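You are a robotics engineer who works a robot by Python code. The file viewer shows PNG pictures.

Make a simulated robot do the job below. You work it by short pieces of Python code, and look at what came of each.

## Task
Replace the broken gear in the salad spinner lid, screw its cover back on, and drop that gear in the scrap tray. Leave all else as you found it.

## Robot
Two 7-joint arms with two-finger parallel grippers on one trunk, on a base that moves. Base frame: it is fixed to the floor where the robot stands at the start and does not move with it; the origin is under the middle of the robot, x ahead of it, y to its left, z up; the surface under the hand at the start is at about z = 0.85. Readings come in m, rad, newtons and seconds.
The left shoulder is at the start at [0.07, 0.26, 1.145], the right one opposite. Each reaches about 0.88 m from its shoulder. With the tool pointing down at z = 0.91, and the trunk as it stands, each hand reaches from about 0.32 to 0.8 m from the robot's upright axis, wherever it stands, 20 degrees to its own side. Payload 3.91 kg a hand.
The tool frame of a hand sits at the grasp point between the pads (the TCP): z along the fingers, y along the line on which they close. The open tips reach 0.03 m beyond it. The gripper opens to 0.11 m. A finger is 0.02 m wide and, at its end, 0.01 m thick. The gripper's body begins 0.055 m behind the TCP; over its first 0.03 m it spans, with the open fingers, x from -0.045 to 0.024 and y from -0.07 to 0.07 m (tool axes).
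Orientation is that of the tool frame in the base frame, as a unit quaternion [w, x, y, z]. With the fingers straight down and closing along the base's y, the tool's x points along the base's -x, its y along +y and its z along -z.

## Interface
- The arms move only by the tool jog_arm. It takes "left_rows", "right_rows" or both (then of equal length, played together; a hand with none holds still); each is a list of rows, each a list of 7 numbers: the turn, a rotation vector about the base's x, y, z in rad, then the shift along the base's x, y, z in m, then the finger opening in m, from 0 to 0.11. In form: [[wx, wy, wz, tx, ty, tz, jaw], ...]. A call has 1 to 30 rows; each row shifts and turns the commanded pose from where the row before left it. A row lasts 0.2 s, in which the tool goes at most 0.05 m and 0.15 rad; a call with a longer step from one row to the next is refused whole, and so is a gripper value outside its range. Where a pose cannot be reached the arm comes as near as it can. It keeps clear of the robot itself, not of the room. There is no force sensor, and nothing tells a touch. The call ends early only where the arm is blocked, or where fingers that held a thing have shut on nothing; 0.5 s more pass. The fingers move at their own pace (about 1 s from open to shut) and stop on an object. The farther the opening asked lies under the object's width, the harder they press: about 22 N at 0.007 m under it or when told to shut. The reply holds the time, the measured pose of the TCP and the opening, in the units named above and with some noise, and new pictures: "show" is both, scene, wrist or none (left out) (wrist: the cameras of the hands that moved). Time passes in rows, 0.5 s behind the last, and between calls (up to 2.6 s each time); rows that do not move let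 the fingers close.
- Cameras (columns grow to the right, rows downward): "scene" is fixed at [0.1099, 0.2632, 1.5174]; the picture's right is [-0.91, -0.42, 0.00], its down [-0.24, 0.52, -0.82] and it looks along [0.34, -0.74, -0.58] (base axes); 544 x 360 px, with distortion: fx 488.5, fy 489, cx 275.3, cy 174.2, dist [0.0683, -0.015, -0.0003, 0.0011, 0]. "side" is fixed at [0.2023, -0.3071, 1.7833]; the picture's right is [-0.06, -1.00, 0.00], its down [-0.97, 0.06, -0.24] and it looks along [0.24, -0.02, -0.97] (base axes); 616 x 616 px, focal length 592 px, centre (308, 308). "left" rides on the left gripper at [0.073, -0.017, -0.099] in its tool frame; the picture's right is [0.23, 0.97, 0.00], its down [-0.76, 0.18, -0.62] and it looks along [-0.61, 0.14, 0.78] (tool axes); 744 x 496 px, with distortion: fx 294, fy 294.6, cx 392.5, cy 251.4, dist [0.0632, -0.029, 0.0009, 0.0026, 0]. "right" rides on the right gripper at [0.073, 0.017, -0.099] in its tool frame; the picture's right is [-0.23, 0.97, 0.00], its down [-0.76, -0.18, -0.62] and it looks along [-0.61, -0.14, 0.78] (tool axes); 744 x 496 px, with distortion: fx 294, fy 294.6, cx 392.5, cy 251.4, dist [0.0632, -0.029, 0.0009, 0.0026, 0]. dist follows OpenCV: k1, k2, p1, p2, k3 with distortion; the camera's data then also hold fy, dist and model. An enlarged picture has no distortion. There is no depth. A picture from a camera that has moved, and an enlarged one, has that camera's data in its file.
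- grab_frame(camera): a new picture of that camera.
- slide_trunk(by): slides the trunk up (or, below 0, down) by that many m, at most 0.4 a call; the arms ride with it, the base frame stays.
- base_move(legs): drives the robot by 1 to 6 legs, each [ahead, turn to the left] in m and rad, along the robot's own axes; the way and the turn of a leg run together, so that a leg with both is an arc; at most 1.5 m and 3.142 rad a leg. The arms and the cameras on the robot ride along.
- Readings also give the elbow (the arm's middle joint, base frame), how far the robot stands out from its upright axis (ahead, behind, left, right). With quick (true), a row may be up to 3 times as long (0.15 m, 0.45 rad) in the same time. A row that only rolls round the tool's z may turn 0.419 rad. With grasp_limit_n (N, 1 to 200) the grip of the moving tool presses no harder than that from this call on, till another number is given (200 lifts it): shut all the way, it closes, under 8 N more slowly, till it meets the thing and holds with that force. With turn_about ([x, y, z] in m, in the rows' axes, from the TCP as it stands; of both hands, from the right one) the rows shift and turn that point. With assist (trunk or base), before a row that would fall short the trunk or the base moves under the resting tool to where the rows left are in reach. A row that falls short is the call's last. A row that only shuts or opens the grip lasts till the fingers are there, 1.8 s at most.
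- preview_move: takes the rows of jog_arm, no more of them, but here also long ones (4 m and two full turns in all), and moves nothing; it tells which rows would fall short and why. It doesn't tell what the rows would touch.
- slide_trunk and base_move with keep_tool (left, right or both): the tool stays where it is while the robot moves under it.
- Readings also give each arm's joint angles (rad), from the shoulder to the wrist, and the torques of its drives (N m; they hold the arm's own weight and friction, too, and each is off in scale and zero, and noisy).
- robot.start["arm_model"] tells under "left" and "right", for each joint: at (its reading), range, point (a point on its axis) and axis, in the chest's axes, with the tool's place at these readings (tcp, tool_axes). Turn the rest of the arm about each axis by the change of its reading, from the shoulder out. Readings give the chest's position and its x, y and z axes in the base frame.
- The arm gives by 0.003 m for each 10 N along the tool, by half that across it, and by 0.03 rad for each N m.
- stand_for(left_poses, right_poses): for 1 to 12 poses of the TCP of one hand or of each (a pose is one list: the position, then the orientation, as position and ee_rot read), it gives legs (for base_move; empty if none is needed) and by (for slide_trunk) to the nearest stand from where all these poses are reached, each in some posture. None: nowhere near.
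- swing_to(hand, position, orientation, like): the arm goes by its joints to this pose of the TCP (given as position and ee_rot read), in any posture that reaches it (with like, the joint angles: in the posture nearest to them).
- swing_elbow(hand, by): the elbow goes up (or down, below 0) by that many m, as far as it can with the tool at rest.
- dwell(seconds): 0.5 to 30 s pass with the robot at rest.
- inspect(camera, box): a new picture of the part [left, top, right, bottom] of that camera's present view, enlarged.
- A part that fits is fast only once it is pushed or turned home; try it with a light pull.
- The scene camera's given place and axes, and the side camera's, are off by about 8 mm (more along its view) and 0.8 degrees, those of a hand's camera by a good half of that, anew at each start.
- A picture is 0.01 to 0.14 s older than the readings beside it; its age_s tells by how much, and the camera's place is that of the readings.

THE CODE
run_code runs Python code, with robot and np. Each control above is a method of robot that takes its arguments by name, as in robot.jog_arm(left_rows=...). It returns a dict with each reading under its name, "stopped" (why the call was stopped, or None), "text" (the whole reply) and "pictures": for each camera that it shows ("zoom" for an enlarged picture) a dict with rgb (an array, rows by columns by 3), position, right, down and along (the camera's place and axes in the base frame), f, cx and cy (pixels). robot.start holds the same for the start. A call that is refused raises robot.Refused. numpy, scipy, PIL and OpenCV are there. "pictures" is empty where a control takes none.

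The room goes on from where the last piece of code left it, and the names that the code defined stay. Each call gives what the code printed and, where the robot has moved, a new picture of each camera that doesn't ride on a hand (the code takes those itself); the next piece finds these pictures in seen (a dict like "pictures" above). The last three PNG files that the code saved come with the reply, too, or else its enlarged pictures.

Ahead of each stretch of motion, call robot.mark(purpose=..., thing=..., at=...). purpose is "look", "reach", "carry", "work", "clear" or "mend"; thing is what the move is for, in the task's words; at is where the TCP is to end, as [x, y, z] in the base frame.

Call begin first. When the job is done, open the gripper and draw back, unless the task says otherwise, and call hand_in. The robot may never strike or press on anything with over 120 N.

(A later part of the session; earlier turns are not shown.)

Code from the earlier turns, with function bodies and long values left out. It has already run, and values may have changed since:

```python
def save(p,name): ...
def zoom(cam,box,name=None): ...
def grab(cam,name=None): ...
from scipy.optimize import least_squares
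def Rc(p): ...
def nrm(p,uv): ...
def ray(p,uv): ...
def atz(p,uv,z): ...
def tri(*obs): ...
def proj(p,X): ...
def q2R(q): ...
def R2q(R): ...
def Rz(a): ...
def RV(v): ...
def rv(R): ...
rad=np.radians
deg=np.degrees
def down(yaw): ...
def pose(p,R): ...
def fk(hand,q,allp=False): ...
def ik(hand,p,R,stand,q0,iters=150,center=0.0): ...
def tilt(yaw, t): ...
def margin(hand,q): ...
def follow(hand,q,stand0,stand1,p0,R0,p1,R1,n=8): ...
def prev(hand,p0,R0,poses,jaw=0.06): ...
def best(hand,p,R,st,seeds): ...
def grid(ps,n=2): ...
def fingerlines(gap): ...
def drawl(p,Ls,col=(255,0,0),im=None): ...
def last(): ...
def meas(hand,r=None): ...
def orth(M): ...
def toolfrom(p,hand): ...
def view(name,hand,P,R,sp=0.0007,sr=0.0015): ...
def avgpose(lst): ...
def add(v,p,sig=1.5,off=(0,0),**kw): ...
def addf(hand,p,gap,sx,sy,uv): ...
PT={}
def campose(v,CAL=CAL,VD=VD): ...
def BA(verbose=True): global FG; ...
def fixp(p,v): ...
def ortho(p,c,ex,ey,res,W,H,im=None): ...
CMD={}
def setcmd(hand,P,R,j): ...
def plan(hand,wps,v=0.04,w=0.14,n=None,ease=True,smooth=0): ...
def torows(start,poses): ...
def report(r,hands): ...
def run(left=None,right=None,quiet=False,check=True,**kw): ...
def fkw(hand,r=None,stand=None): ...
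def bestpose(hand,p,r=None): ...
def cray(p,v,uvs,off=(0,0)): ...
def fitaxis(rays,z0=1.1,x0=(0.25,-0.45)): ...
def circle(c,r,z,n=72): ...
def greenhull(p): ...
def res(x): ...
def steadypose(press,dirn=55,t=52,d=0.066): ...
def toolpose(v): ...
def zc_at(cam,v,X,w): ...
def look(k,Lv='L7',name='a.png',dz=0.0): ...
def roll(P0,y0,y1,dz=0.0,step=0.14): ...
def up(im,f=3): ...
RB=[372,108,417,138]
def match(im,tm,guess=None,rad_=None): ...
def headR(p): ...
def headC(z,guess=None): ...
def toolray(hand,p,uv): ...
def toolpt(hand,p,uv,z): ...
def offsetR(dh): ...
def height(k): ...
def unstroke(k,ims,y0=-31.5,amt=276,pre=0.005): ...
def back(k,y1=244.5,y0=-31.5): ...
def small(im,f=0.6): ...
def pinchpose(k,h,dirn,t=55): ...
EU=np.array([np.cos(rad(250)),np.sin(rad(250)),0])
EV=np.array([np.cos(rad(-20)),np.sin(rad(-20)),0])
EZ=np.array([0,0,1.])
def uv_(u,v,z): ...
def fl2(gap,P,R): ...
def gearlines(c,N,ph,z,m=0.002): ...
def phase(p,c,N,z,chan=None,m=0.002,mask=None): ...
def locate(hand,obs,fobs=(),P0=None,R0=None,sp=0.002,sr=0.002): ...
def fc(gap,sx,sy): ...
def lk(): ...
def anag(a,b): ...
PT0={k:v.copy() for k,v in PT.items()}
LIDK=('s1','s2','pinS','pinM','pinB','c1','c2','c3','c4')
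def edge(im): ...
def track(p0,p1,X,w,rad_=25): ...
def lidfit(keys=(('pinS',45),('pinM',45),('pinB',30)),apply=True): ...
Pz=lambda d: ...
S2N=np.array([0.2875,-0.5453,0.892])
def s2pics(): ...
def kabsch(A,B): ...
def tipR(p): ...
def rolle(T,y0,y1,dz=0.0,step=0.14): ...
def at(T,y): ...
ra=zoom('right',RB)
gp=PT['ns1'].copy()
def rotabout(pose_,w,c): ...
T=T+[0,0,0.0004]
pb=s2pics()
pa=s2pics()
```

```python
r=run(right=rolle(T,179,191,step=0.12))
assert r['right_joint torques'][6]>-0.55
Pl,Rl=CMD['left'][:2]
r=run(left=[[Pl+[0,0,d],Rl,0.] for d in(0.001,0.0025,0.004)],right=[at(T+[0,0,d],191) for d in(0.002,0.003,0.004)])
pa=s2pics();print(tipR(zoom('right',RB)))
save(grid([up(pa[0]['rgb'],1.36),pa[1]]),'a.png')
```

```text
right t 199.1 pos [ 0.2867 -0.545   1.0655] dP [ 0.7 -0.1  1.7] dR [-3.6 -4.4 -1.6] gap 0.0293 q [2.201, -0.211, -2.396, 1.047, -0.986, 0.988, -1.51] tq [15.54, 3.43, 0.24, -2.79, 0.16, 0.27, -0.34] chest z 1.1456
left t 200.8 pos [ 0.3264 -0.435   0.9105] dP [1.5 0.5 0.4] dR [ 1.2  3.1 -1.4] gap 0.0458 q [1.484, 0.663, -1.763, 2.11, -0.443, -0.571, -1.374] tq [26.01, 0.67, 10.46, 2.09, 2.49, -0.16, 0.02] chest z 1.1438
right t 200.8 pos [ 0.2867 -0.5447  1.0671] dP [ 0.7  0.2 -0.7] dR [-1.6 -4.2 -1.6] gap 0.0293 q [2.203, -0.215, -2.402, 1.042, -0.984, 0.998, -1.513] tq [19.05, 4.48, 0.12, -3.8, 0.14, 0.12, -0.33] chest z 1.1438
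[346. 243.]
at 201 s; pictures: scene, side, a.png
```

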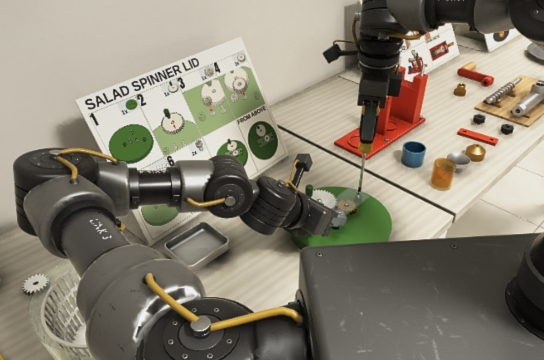

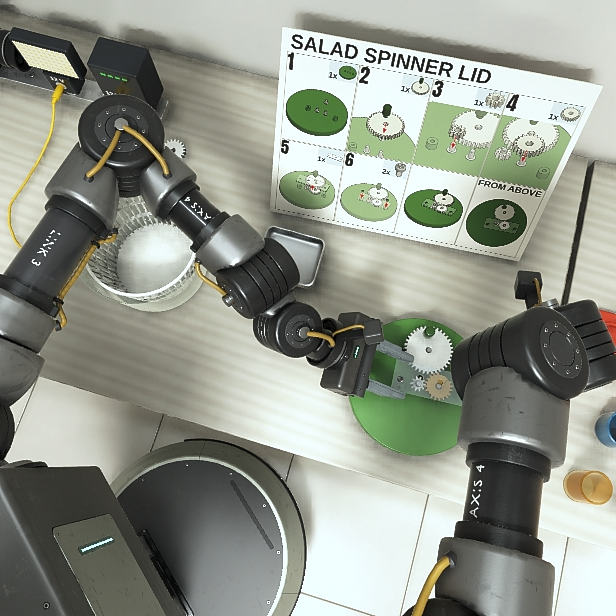

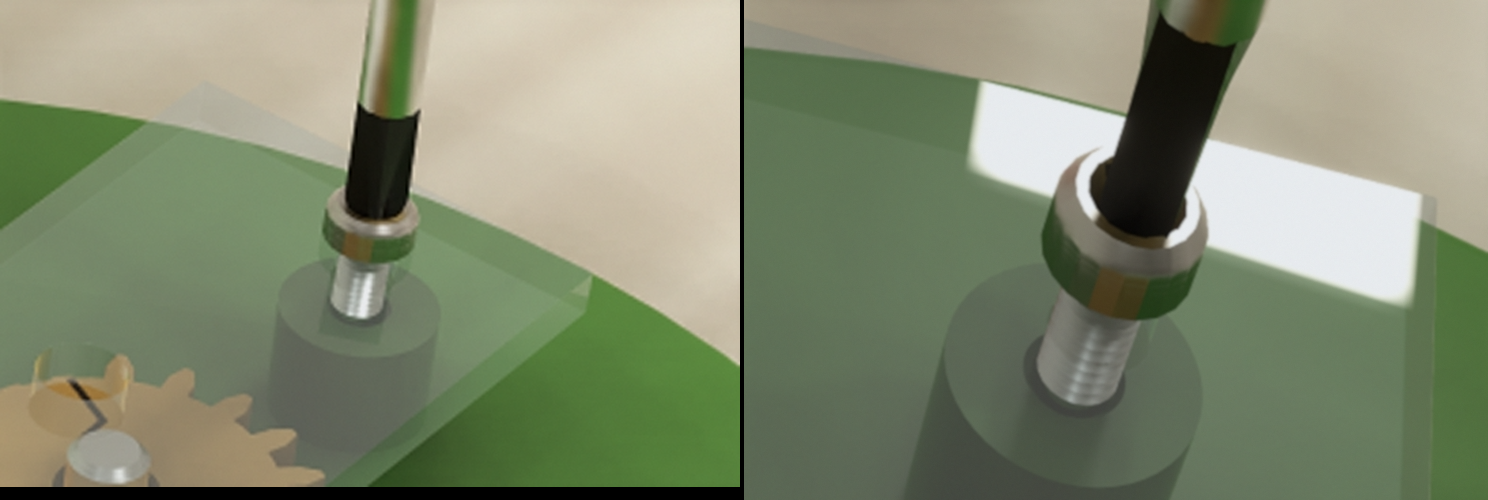

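```python
Pl=CMD['left'][0]
side=EU*0.002
r=run(left=[[Pl+[0,0,d],Rl,0.] for d in(0.0015,0.003)],right=[at(T+[0,0,0.006],191),at(T+[0,0,0.008],189),at(T+[0,0,0.008]+side,187),at(T+[0,0,0.008]+side,187),at(T+[0,0,0.010]+side,187),at(T+[0,0,0.012]+side*1.3,187)])
S2N=S2N+[0,0,0.005];pa=s2pics();print(tipR(zoom('right',RB)))
save(grid([up(pa[0]['rgb'],1.36),zoom('left',[370,40,470,110])]),'a.png')
```

```text
left t 202.4 pos [ 0.3256 -0.4342  0.9148] dP [0.7 1.3 1.7] dR [-0.8  2.7 -5.9] gap 0.0458 q [1.491, 0.665, -1.761, 2.115, -0.45, -0.569, -1.365] tq [23.63, 1.05, 11.22, 1.53, 2.47, -0.11, -0.01] chest z 1.1438
right t 202.4 pos [ 0.2847 -0.5476  1.0754] dP [-0.3 -0.3 -0.4] dR [ 2.1 -1.9 -2.1] gap 0.0293 q [2.208, -0.22, -2.409, 1.014, -1.011, 1.026, -1.477] tq [19.57, 4.35, -0.12, -3.89, 0.13, 0.01, -0.44] chest z 1.1438
[346. 243.]
at 202 s; pictures: scene, side, a.png
```

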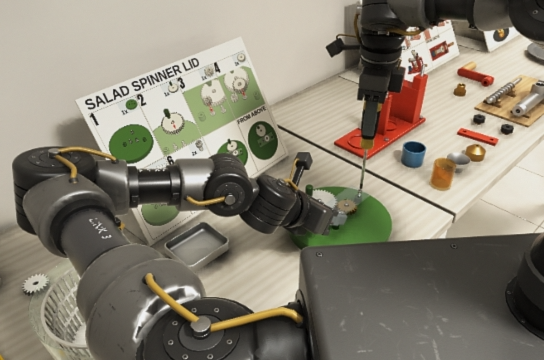

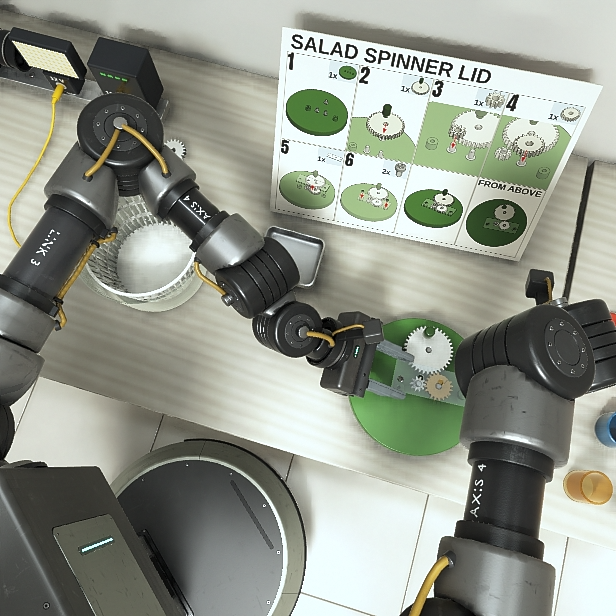

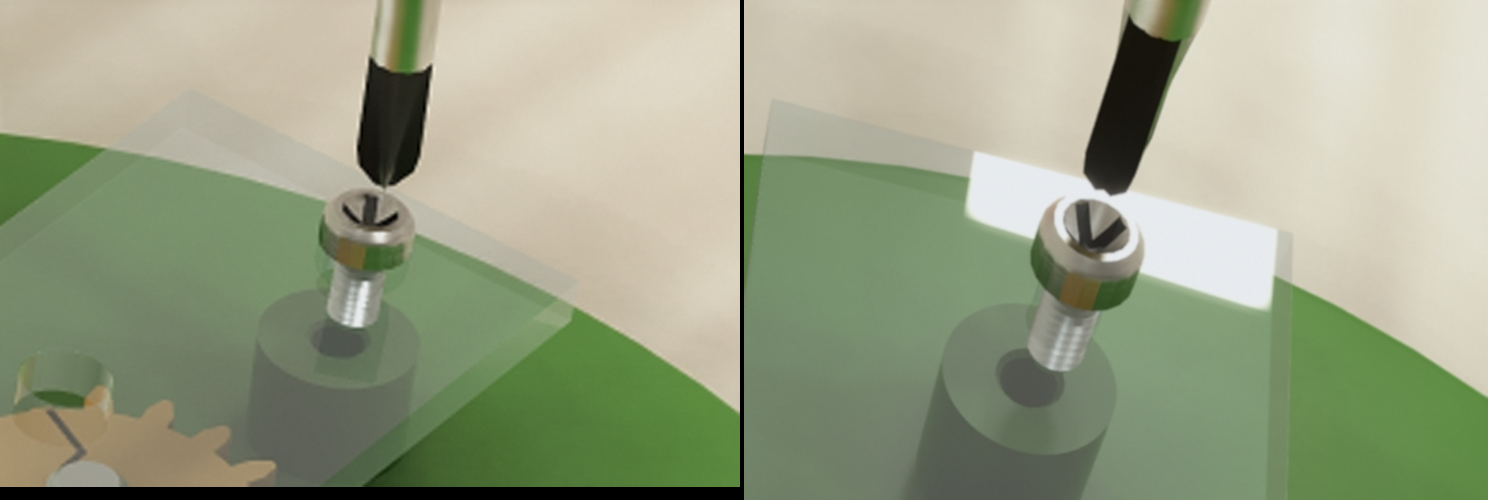

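```python
robot.mark(purpose='clear',thing='screwdriver',at=[0.05,-0.61,1.13])
r=run(right=plan('right',[(CMD['right'][0]+[-0.004,-0.004,0.03],None,None),([0.16,-0.57,1.13],down(210),None),([0.05,-0.61,1.13],down(232),None)],smooth=1))
z30={'C':zoom('scene',[325,175,381,212]),'S':zoom('side',[380,320,485,425]),'L':zoom('left',[300,45,510,260])}
save(grid([up(z30['C']['rgb'],1.0),z30['L'],z30['S']]),'a.png')
```

```text
right t 204.5 pos [ 0.0508 -0.6095  1.1282] dP [ 0.8  0.5 -1.8] dR [0.9 2.7 1.8] gap 0.0293 q [2.436, 0.356, -2.351, 1.541, -1.21, 0.806, -2.517] tq [17.42, -0.74, 1.42, -3.4, 0.07, -0.06, -0.24] chest z 1.144
at 205 s; pictures: scene, side, a.png
```

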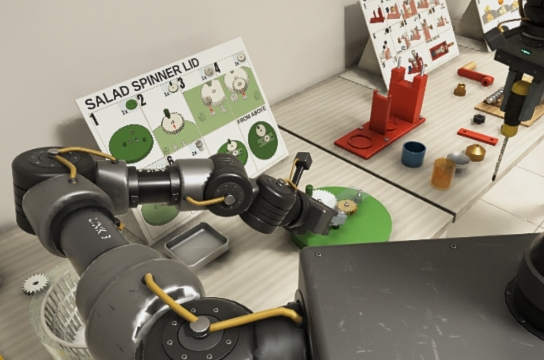

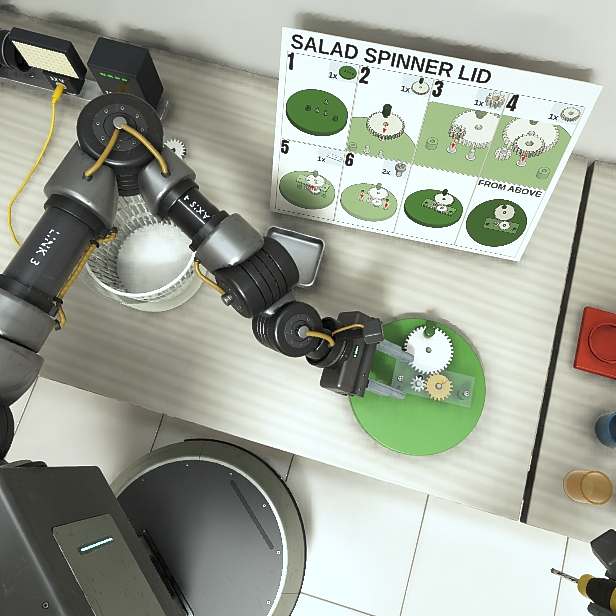

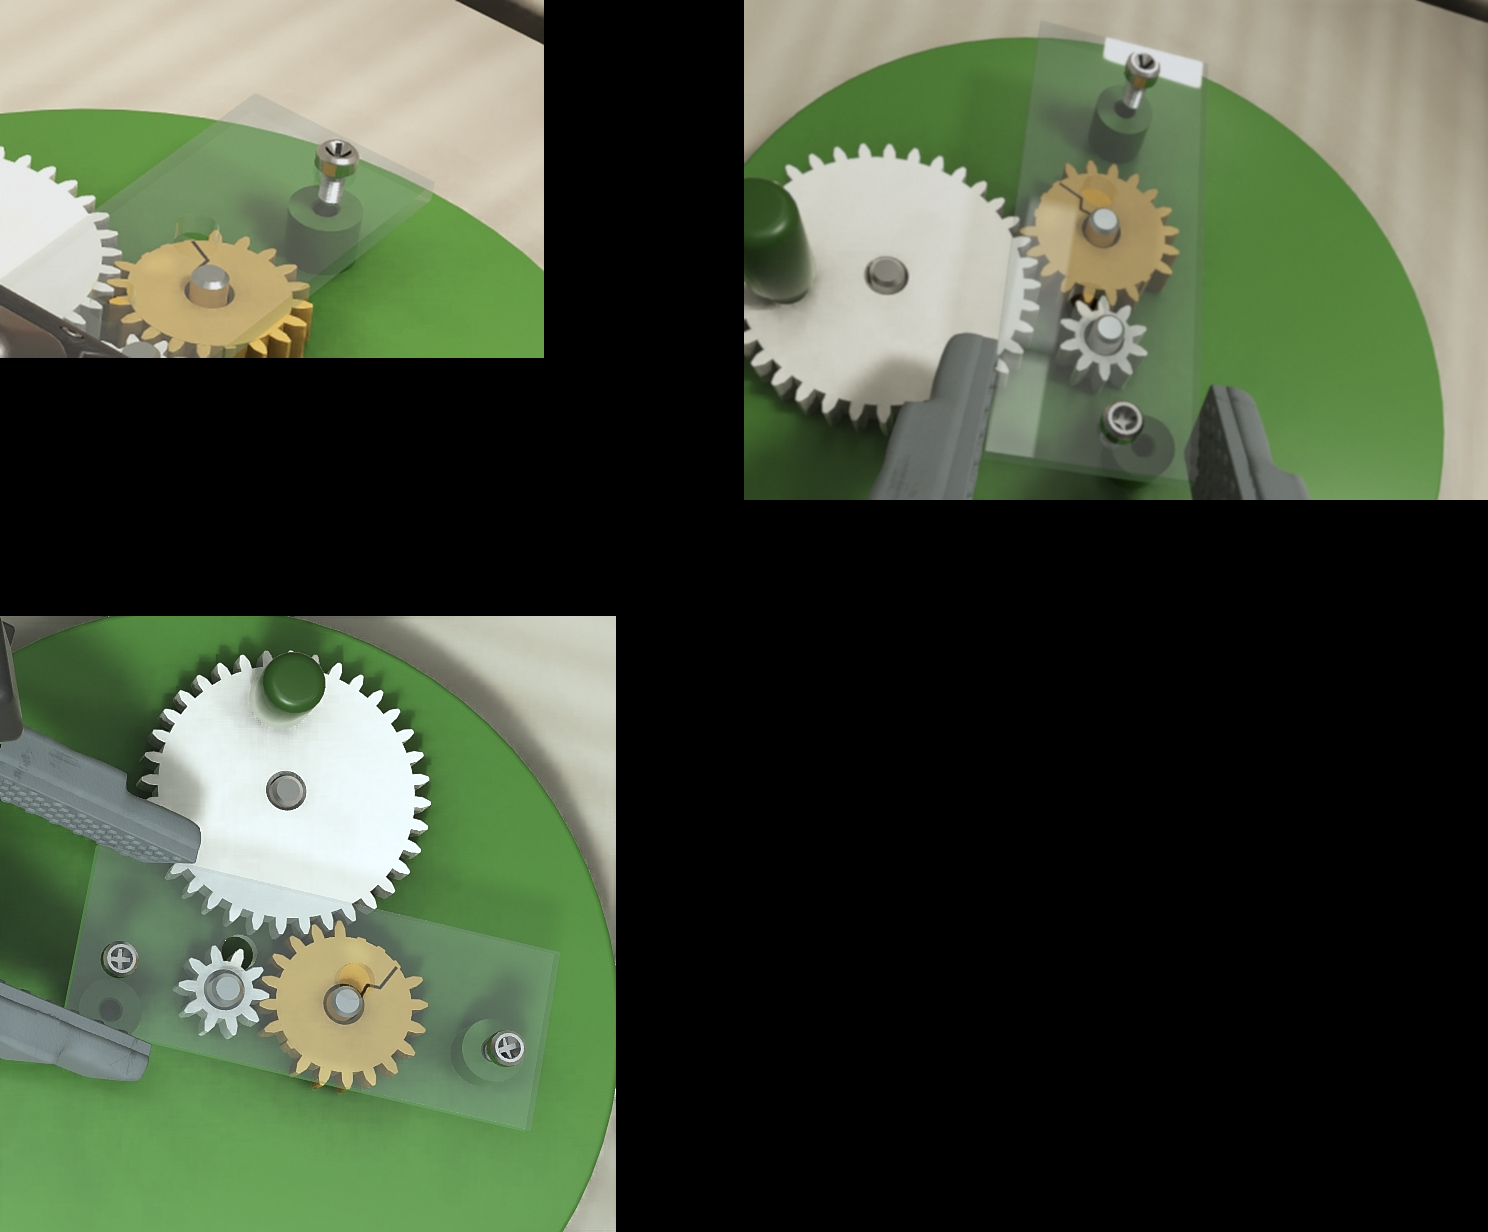

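```python
PT0['b1']=PT0['s1']-EZ*0.0077;PT0['b2']=PT0['s2']-EZ*0.0077
M={k:PT0[k].copy() for k in LIDK+('b1','b2')};O=PT0['pinS'].copy()
def rigid(obs,x0=np.zeros(6),planar=False,verbose=True):
    def T(x):
        if planar: x=np.array([x[0],x[1],0,0,0,x[5]])
        return lambda X:RV(x[3:])@(np.array(X)-O)+O+x[:3]
    def res(x):
        f=T(x);return np.r_[np.concatenate([proj(p,f(M[k] if isinstance(k,str) else k))-uv for p,k,uv in obs]),x*1e-3]
    s=least_squares(res,x0,x_scale=1e-3,loss='soft_l1',f_scale=2)
    if verbose: print('t',np.round(s.x[:3]*1e3,2),'rot deg',np.round(deg(s.x[3:]),2),'res',np.round(s.fun[:-6],1))
    return s.x,T(s.x)
def ob(p,off=(0,0),**kw): return [(p,k,np.array(v,float)-off) for k,v in kw.items()]
pS=fixp(z30['S'],'side');pC=fixp(z30['C'],'scene')
xl,TLid=rigid(ob(pS,(0,616),pinS=(227,988),pinM=(346,1001),pinB=(287,789),b1=(111,1009))+ob(pC,pinM=(211,274),b2=(326,209)),planar=True)
LP_={k:TLid(v) for k,v in M.items()}
P,R=locate('left',[(z30['L'],(1104-744,219),LP_['pinM']),(z30['L'],(1109-744,327),LP_['pinS']),(z30['L'],(886-744,271),LP_['pinB']),(z30['L'],(1143-744,446),LP_['b1']),(z30['L'],(1123-744,109),LP_['b2'])])
view('tmp','left',P,R);pL=fixp(z30['L'],'tmp')
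xc,TCov=rigid(ob(pS,(0,616),s1=(120,958),s2=(508,1048),c3=(531,1131),c4=(560,953))+ob(pC,s2=(338,149),c3=(435,183),c4=(256,93))+ob(pL,(744,0),s1=(1125,417),s2=(1144,62),c1=(985,452),c4=(1040,21),c3=(1208,63)))
Rcov=RV(xc[3:])
# cover pose in the commanded tool frame -> parked pose
def cmd_for(Rgoal,tgoal,xc,cmd):
    dR=Rgoal@RV(xc[3:]).T;return [O+tgoal+dR@(cmd[0]-O-xc[:3]),dR@cmd[1],cmd[2]]
tpark=np.r_[xl[:2],0]+EU*(-0.072-0.020)+EV*(-0.053+0.004)+EZ*(0.872-0.885)
PARK=cmd_for(np.eye(3),tpark,xc,CMD['left']);print(PARK[0],PARK[1][:,2],'low corner',PARK[0]+PARK[1]@[-0.0097,0,0.0297])
print(prev('left',CMD['left'][0],CMD['left'][1],[(PARK[0]+[0,0,0.03],PARK[1]),PARK[:2],(PARK[0]+[0,0,0.05]-EU*0.01,PARK[1])],jaw=0.0)['text'])
```

```text
t [-3.62  4.02  0.  ] rot deg [ 0.    0.   10.15] res [ 0.   0.3  0.1  0.4  0.3  1.9 -0.6 -0.8 -1.1  1.   0.1 -5.1]
locate d [ 0.25  1.02  0.73 -0.58  0.33 -0.36] res [-0.2  1.3 -0.9  1.6  0.1  0.5 -0.4 -1.2  2.2 -3.4]
t [ 3.08  2.69 11.62] rot deg [ 2.47 -2.02  3.59] res [ 4.1  0.1 -2.8 -0.8 -0.2  1.  -0.2  0.3 -2.1  1.8  0.4 -0.9 -0.5 -0.2 -2.4 -1.4  0.3  1.3  2.4  0.5  0.7 -1.8  0.3 -0.4]
[ 0.3068 -0.3312  0.8862] [-0.3378 -0.7728 -0.5373] low corner [ 0.2986 -0.3493  0.862 ]
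every row is in reach
at 205 s; pictures: scene, side
```

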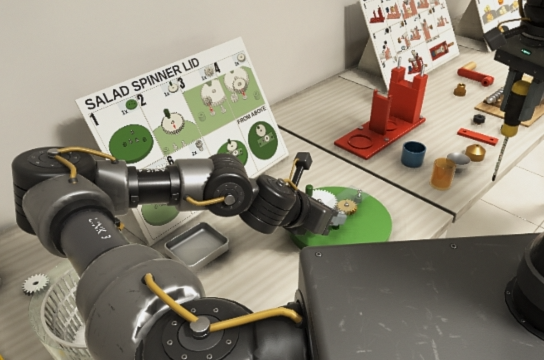

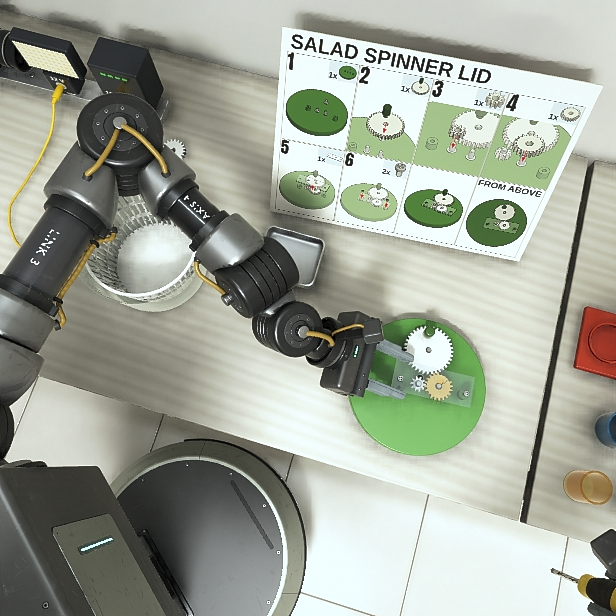

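```python
robot.mark(purpose='carry',thing='cover',at=[float(x) for x in PARK[0]])
r=run(left=plan('left',[(CMD['left'][0]+[-0.003,0.006,0.008],PARK[1],None),(PARK[0]+[0,0,0.031],None,None),(PARK[0]+[0,0,0.006],None,None)],v=0.018,w=0.05,smooth=1))
z31={'C':zoom('scene',[315,205,381,249]),'S':zoom('side',[325,335,430,440]),'L':zoom('left',[300,45,510,260])}
save(grid([up(z31['C']['rgb'],1.0),z31['L'],z31['S']]),'a.png')
```

```text
left t 207.1 pos [ 0.3081 -0.3305  0.8918] dP [ 1.3  0.7 -0.4] dR [-2.2 -1.6  4.2] gap 0.0458 q [1.297, 0.871, -1.761, 2.402, -0.264, -0.698, -1.635] tq [19.04, 2.87, 9.12, 4.15, 2.6, 0.25, 0.03] chest z 1.1429
at 207 s; pictures: scene, side, a.png
```

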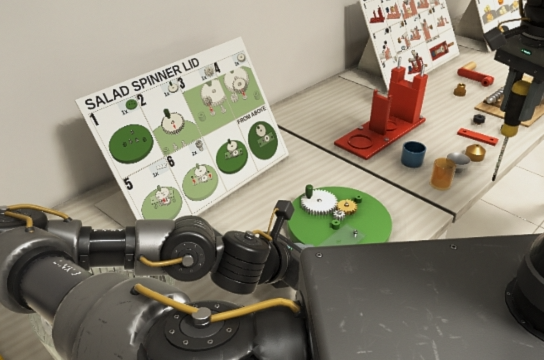

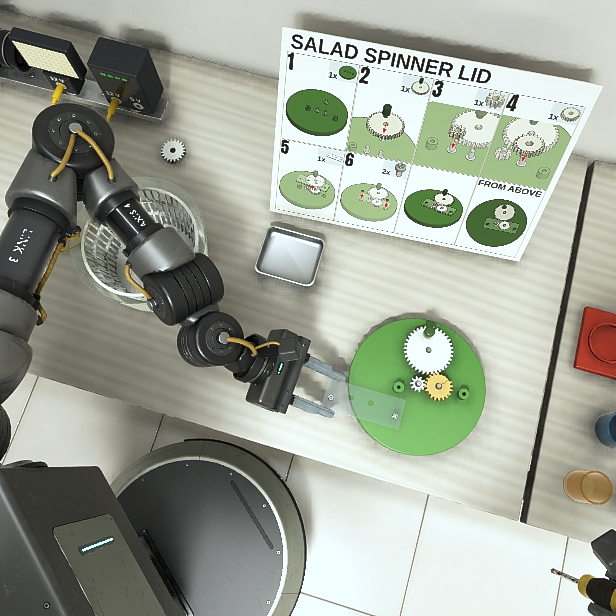

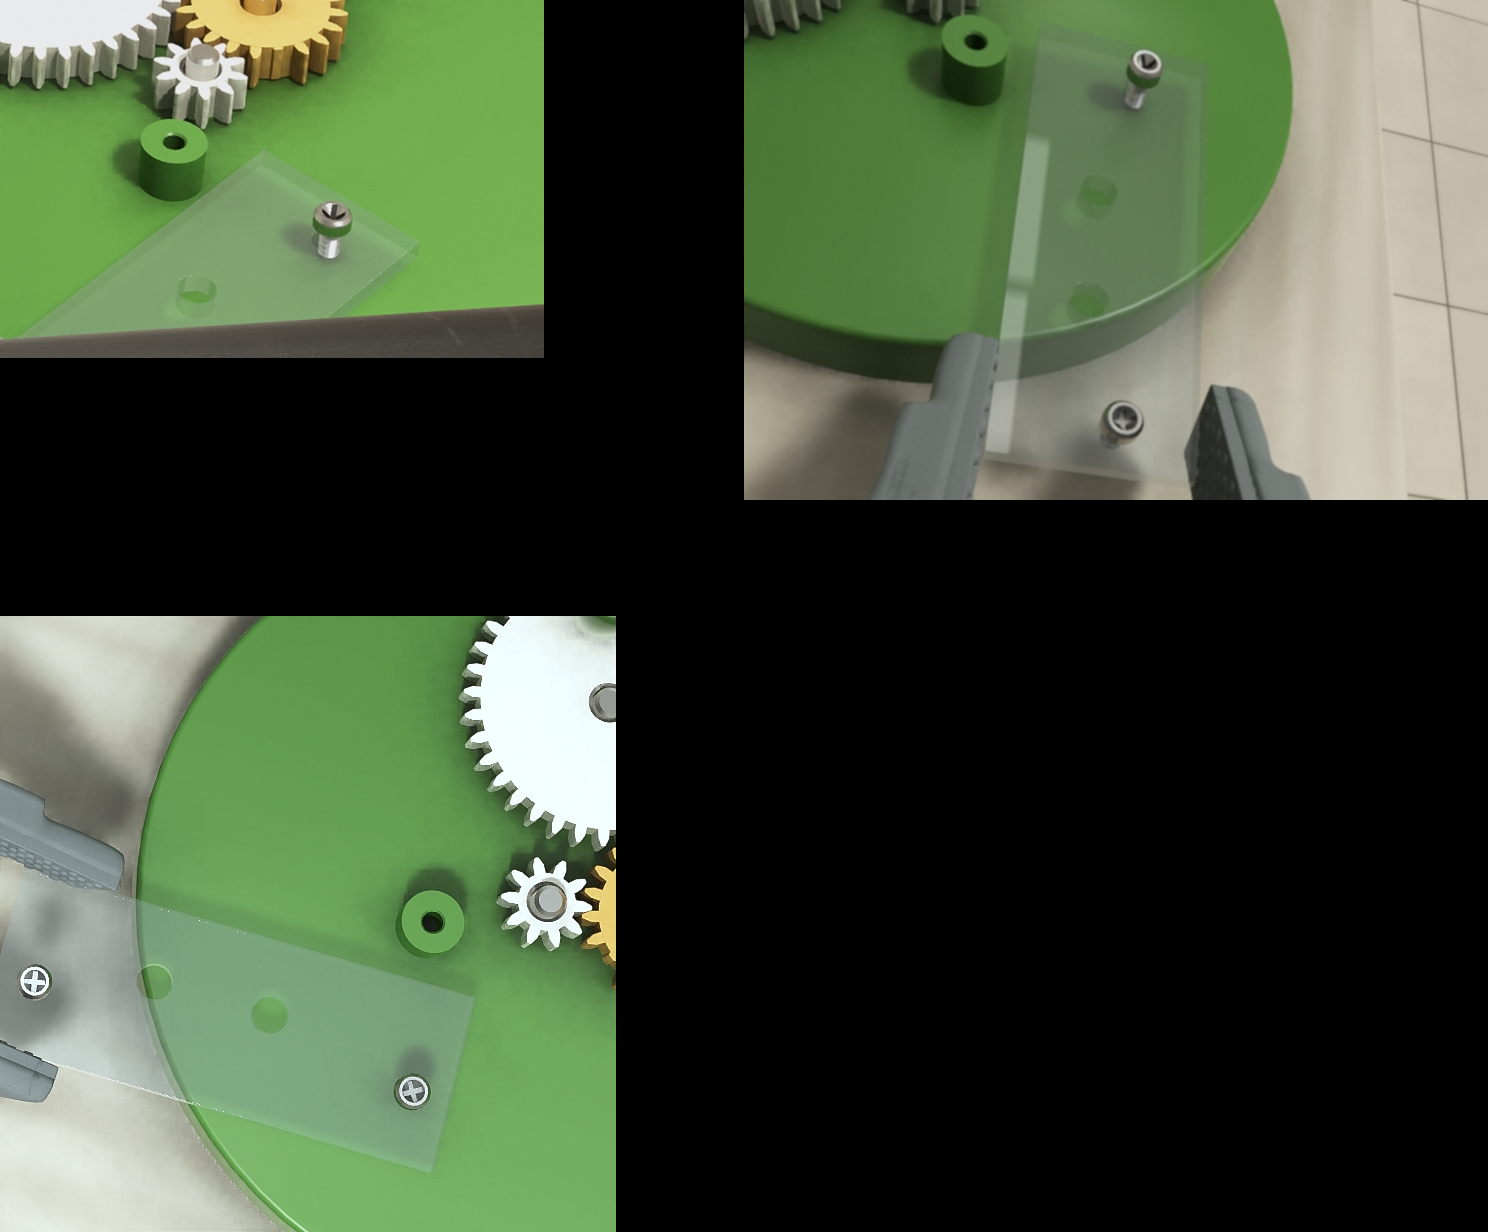

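```python
print(r['left_elbow'])
pS=fixp(z31['S'],'side');pC=fixp(z31['C'],'scene')
P,R=locate('left',[(z31['L'],(976-744,41),LP_['b1'])],P0=meas('left')[0],sp=0.001)
view('tmp','left',P,R);pL=fixp(z31['L'],'tmp')
xc2,TCov=rigid(ob(pS,(0,616),s1=(35,981),s2=(413,1091),c3=(431,1172),c4=(475,997))+ob(pC,s2=(334,210),c3=(420,243),c4=(265,150))+ob(pL,(744,0),s1=(1125,416),s2=(1146,61),c4=(1040,24),c3=(1208,64)),x0=np.r_[tpark,0,0,0])
print('above goal',xc2[:3]-tpark)
```

```text
[0.6242, -0.0176, 1.068]
locate d [-0.32 -0.91  1.27 -0.48  0.02 -0.14] res [ 0.2 -0.6]
t [-17.78 106.06  -7.04] rot deg [0.46 0.05 0.51] res [ 2.7 -0.4 -1.8 -3.2  2.3  1.7  0.7  0.5 -4.5  0.7  0.9 -3.6 -1.3 -1.5  0.8 -0.1 -0.3  5.7  2.5  0.1  1.5  1.8]
above goal [ 0.0004 -0.0012  0.006 ]
at 207 s; pictures: none, as the robot has not moved
```

```python
Pk=PARK[0]+[0,0,0.0003]
r=run(left=[[Pk+[0,0,d],PARK[1],0.] for d in(0.0035,0.0015,0)]+[[Pk,PARK[1],0.058]])
PARK_CMD=list(CMD['left'])
z32={'C':zoom('scene',[315,205,381,249]),'S':zoom('side',[325,335,430,440]),'L':zoom('left',[300,45,510,260])}
zs_g2=zoom('side',[380,320,485,425]);q=fixp(zs_g2,'side');ZG=0.883
def phases(q,LP_,mid=[1,0,-1]):
    return phase(q,LP_['pinM'],20,ZG,chan=mid),phase(q,LP_['pinS'],10,ZG,chan=[0,0,1]),phase(q,LP_['pinB'],36,ZG,chan=[0,0,1])
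ph=phases(q,LP_);print(ph)
def trainlines(ph): return np.r_[gearlines(LP_['pinM'],20,ph[0],ZG),gearlines(LP_['pinS'],10,ph[1],ZG),gearlines(LP_['pinB'],36,ph[2],ZG)]
GG=np.r_[LP_['pinM'][:2],ZG+0.03]+down(38)@[0,0.0008,0]
save(grid([z32['C'],z32['L'],z32['S'],drawl(q,np.r_[trainlines(ph),(fingerlines(0.05)@down(38).T+GG)[::2]])]),'a.png')
```

```text
left t 208.2 pos [ 0.307  -0.3302  0.8862] dP [ 0.2  1.  -0.3] dR [-0.2 -1.5  2.4] gap 0.0581 q [1.272, 0.869, -1.758, 2.393, -0.246, -0.7, -1.665] tq [19.96, 2.31, 7.98, 3.61, 2.26, 0.29, -0.05] chest z 1.1429
(np.float64(14.19149730548874), np.float64(6.794386629146722), np.float64(1.4315522774567173))
at 208 s; pictures: scene, side, a.png
```

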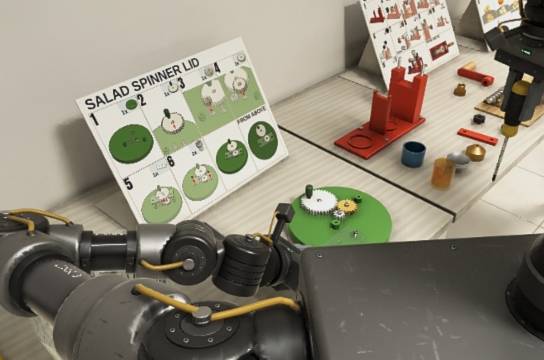

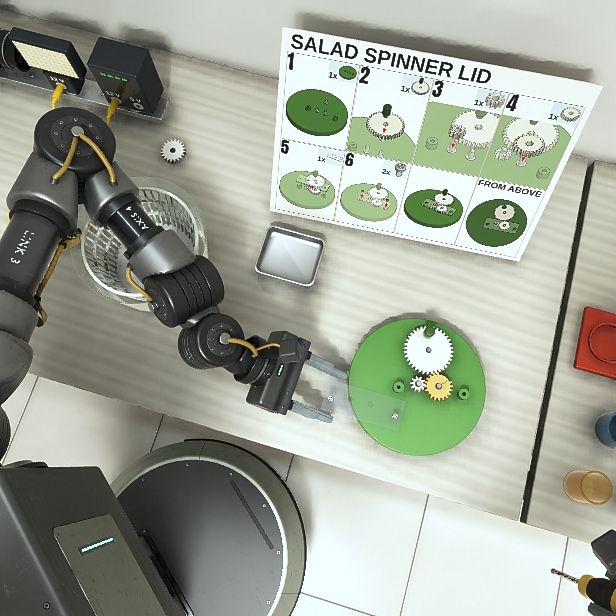

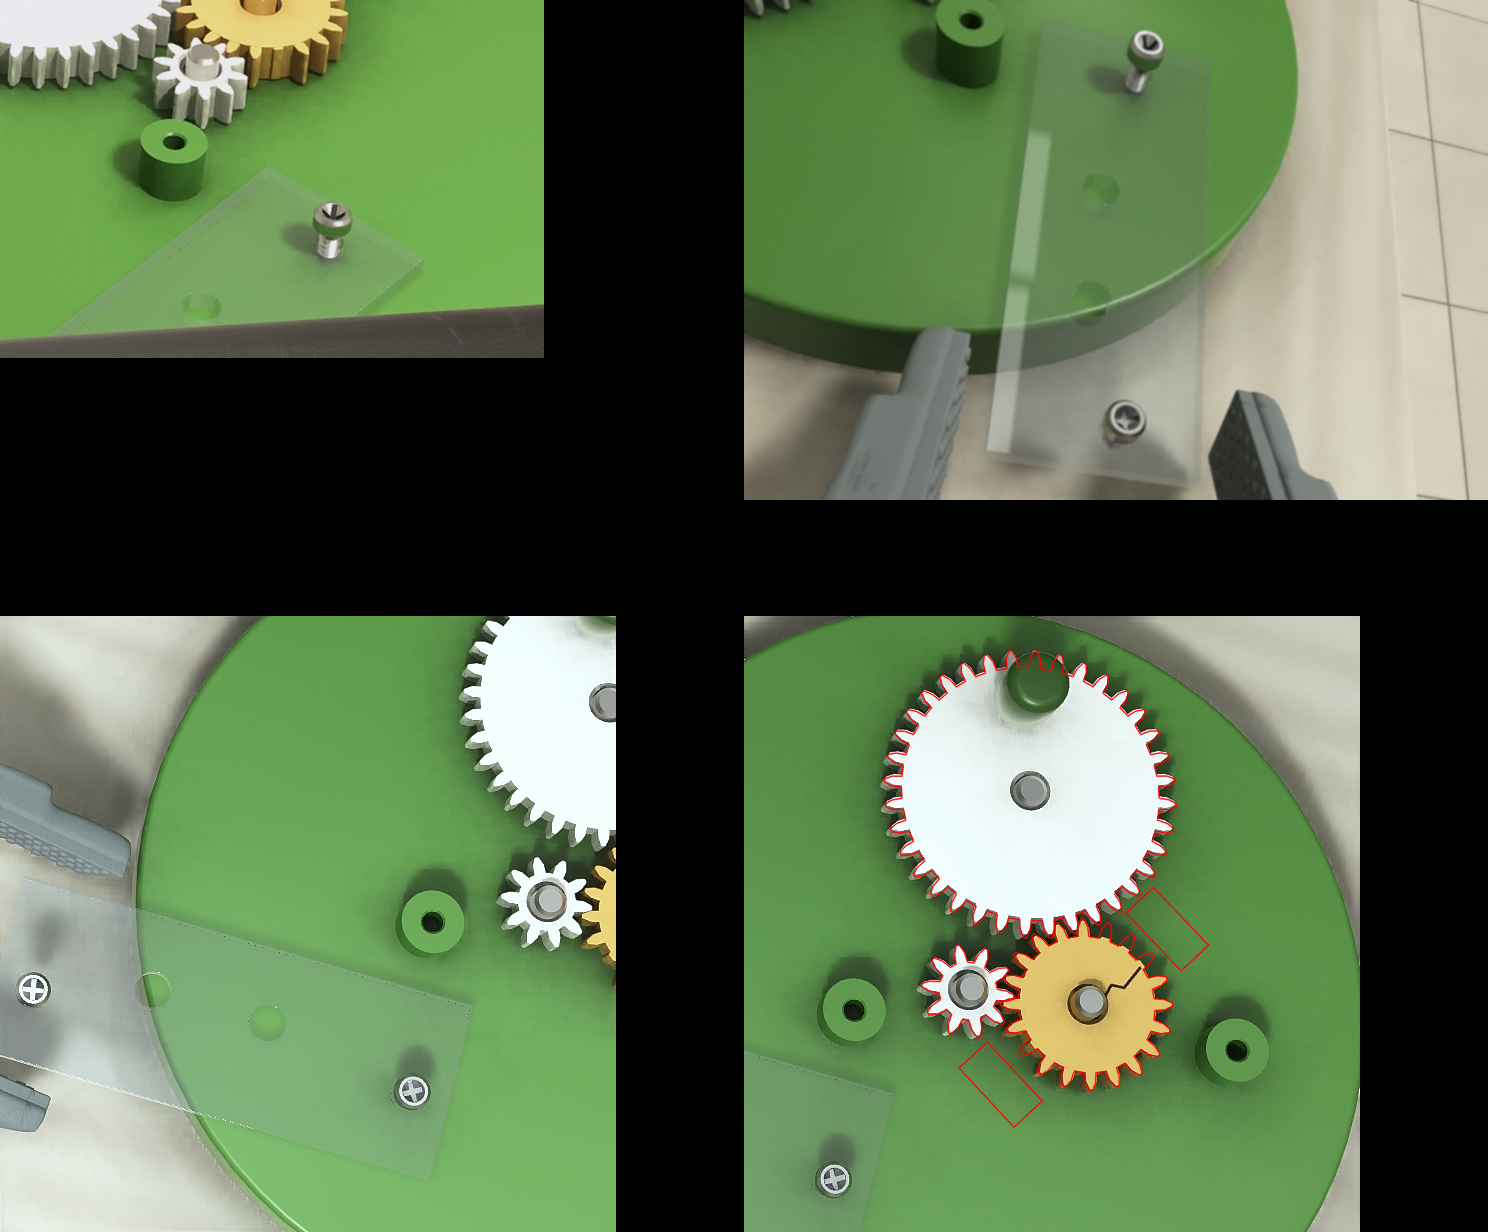

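```python
robot.mark(purpose='reach',thing='broken gear',at=[float(x) for x in GG-[0,0,0.0075]])
LOFF=np.array([0.0014,0.0003,0.0])
r=run(left=plan('left',[(Pk+[0.003,-0.002,0.035],None,None),(Pk+[0.003,-0.04,0.065],tilt(60,42),0.05),(GG-LOFF+[0,0,0.03],down(38),None),(GG-LOFF+[0,0,0.008],down(38),None)],v=0.03,smooth=1))
def lk(): return {'L':zoom('left',[300,130,510,290]),'C':zoom('scene',[310,180,380,226])}
z33=lk();save(grid([z33['L'],z33['C']]),'a.png')
```

```text
left t 210.9 pos [ 0.3011 -0.5058  0.9199] dP [ 0.4  1.8 -1.1] dR [ 0.   0.  -7.7] gap 0.0501 q [1.895, -0.131, -2.117, 1.173, -1.14, 0.517, -1.679] tq [30.21, 3.89, 6.52, -2.36, 0.17, -0.01, 0.01] chest z 1.1445
at 211 s; pictures: scene, side, a.png
```

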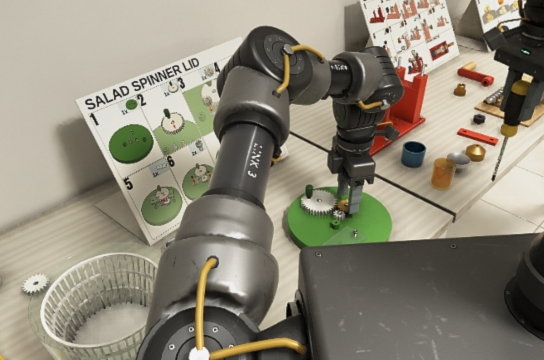

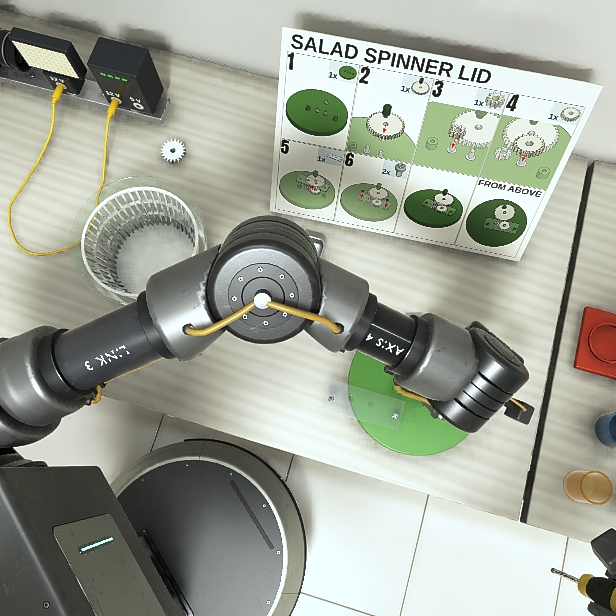

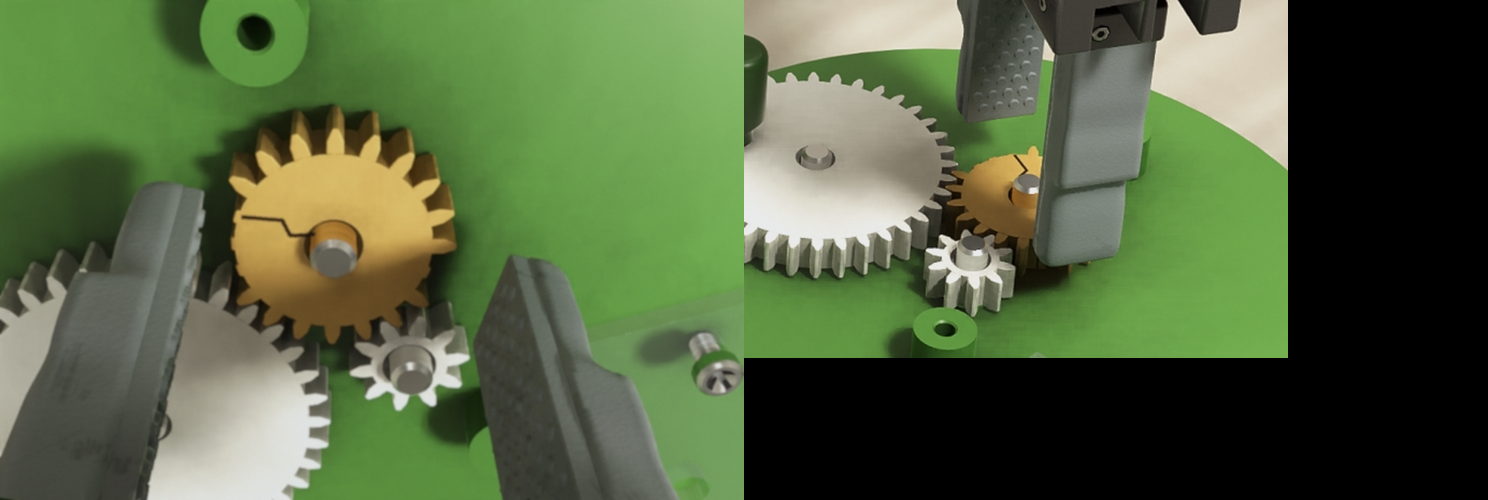

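```python
q=fixp(z33['C'],'scene')
P,R=locate('left',[(z33['L'],(334,261),LP_['pinM']),(z33['L'],(413,379),LP_['pinS']),(z33['L'],(255,33),LP_['b2'])],[(q,(967-744,122),fc(.0501,-1,-1)),(q,(1037-744,115),fc(.0501,1,-1))])
LOFF=P-CMD['left'][0];print(LOFF,deg(rv(R@down(38).T)))
Pg=GG-LOFF-[0,0,0.007];RGr=down(38.3)
r=run(left=[[Pg+[0,0,d],RGr,0.05] for d in(0.011,0.006,0.002,0)])
z34=lk();save(grid([z34['L'],z34['C']]),'a.png')
```

```text
locate d [ 0.39  1.15 -0.04  0.07 -0.05  0.13] res [ 0.3 -0.9 -0.3  0.7 -1.4  1.9 -1.3  0.3 -2.  -2.6]
[ 0.0004  0.0011 -0.    ] [ 0.0041 -0.0029 -0.4343]
left t 212.0 pos [ 0.3018 -0.5058  0.9063] dP [0.  2.6 0.3] dR [-1.2 -2.5 -2.2] gap 0.0501 q [1.868, -0.134, -2.126, 1.161, -1.127, 0.499, -1.674] tq [29.56, 1.79, 5.91, -2.16, 0.2, 0.06, -0.02] chest z 1.145
at 212 s; pictures: scene, side, a.png
```

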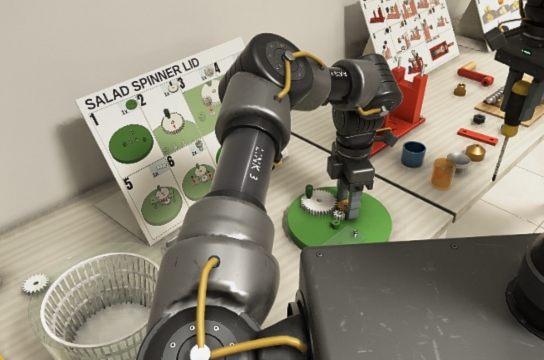

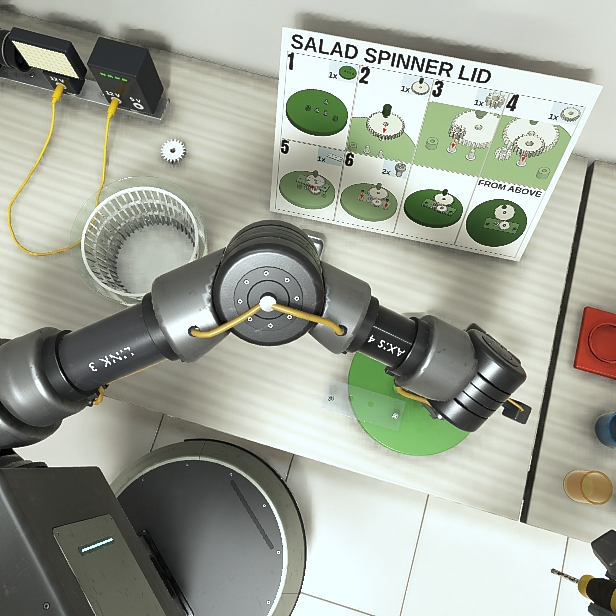

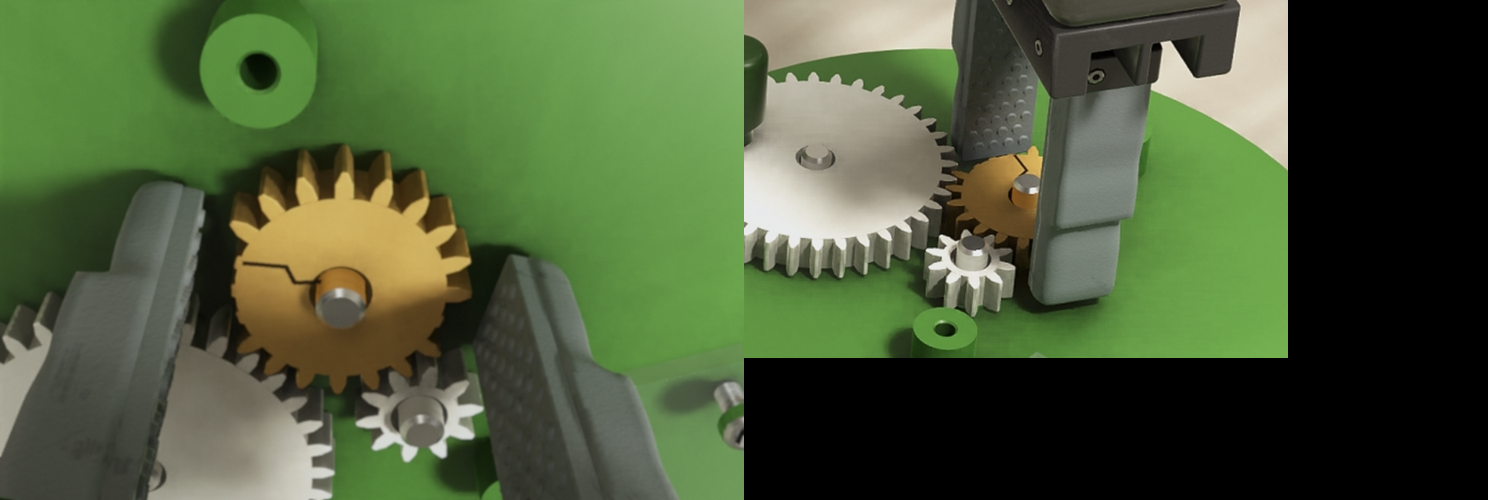

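```python
r=run(left=[[Pg,RGr,0.0]],grasp_limit_n=14)
za=lk()
robot.mark(purpose='carry',thing='broken gear',at=[0.43,-0.29,0.883])
r=run(left=[[Pg+[0,0,d],RGr,0.0] for d in(0.0015,0.004)])
z35=lk();save(grid([za['L'],za['C'],z35['L'],z35['C']]),'a.png')
```

```text
left t 212.9 pos [ 0.3014 -0.5058  0.906 ] dP [-0.4  2.6 -0. ] dR [-1.2 -2.5 -2.2] gap 0.0402 q [1.868, -0.136, -2.126, 1.161, -1.127, 0.499, -1.672] tq [29.69, 2.17, 6.0, -2.2, -0.03, 0.16, -0.1] chest z 1.145
left t 214.0 pos [ 0.302  -0.5069  0.9113] dP [0.2 1.5 1.3] dR [-1.2 -2.5 -2.2] gap 0.0402 q [1.874, -0.134, -2.124, 1.162, -1.133, 0.504, -1.674] tq [30.51, 3.5, 6.61, -2.23, 0.02, 0.08, -0.04] chest z 1.145
at 214 s; pictures: scene, side, a.png
```

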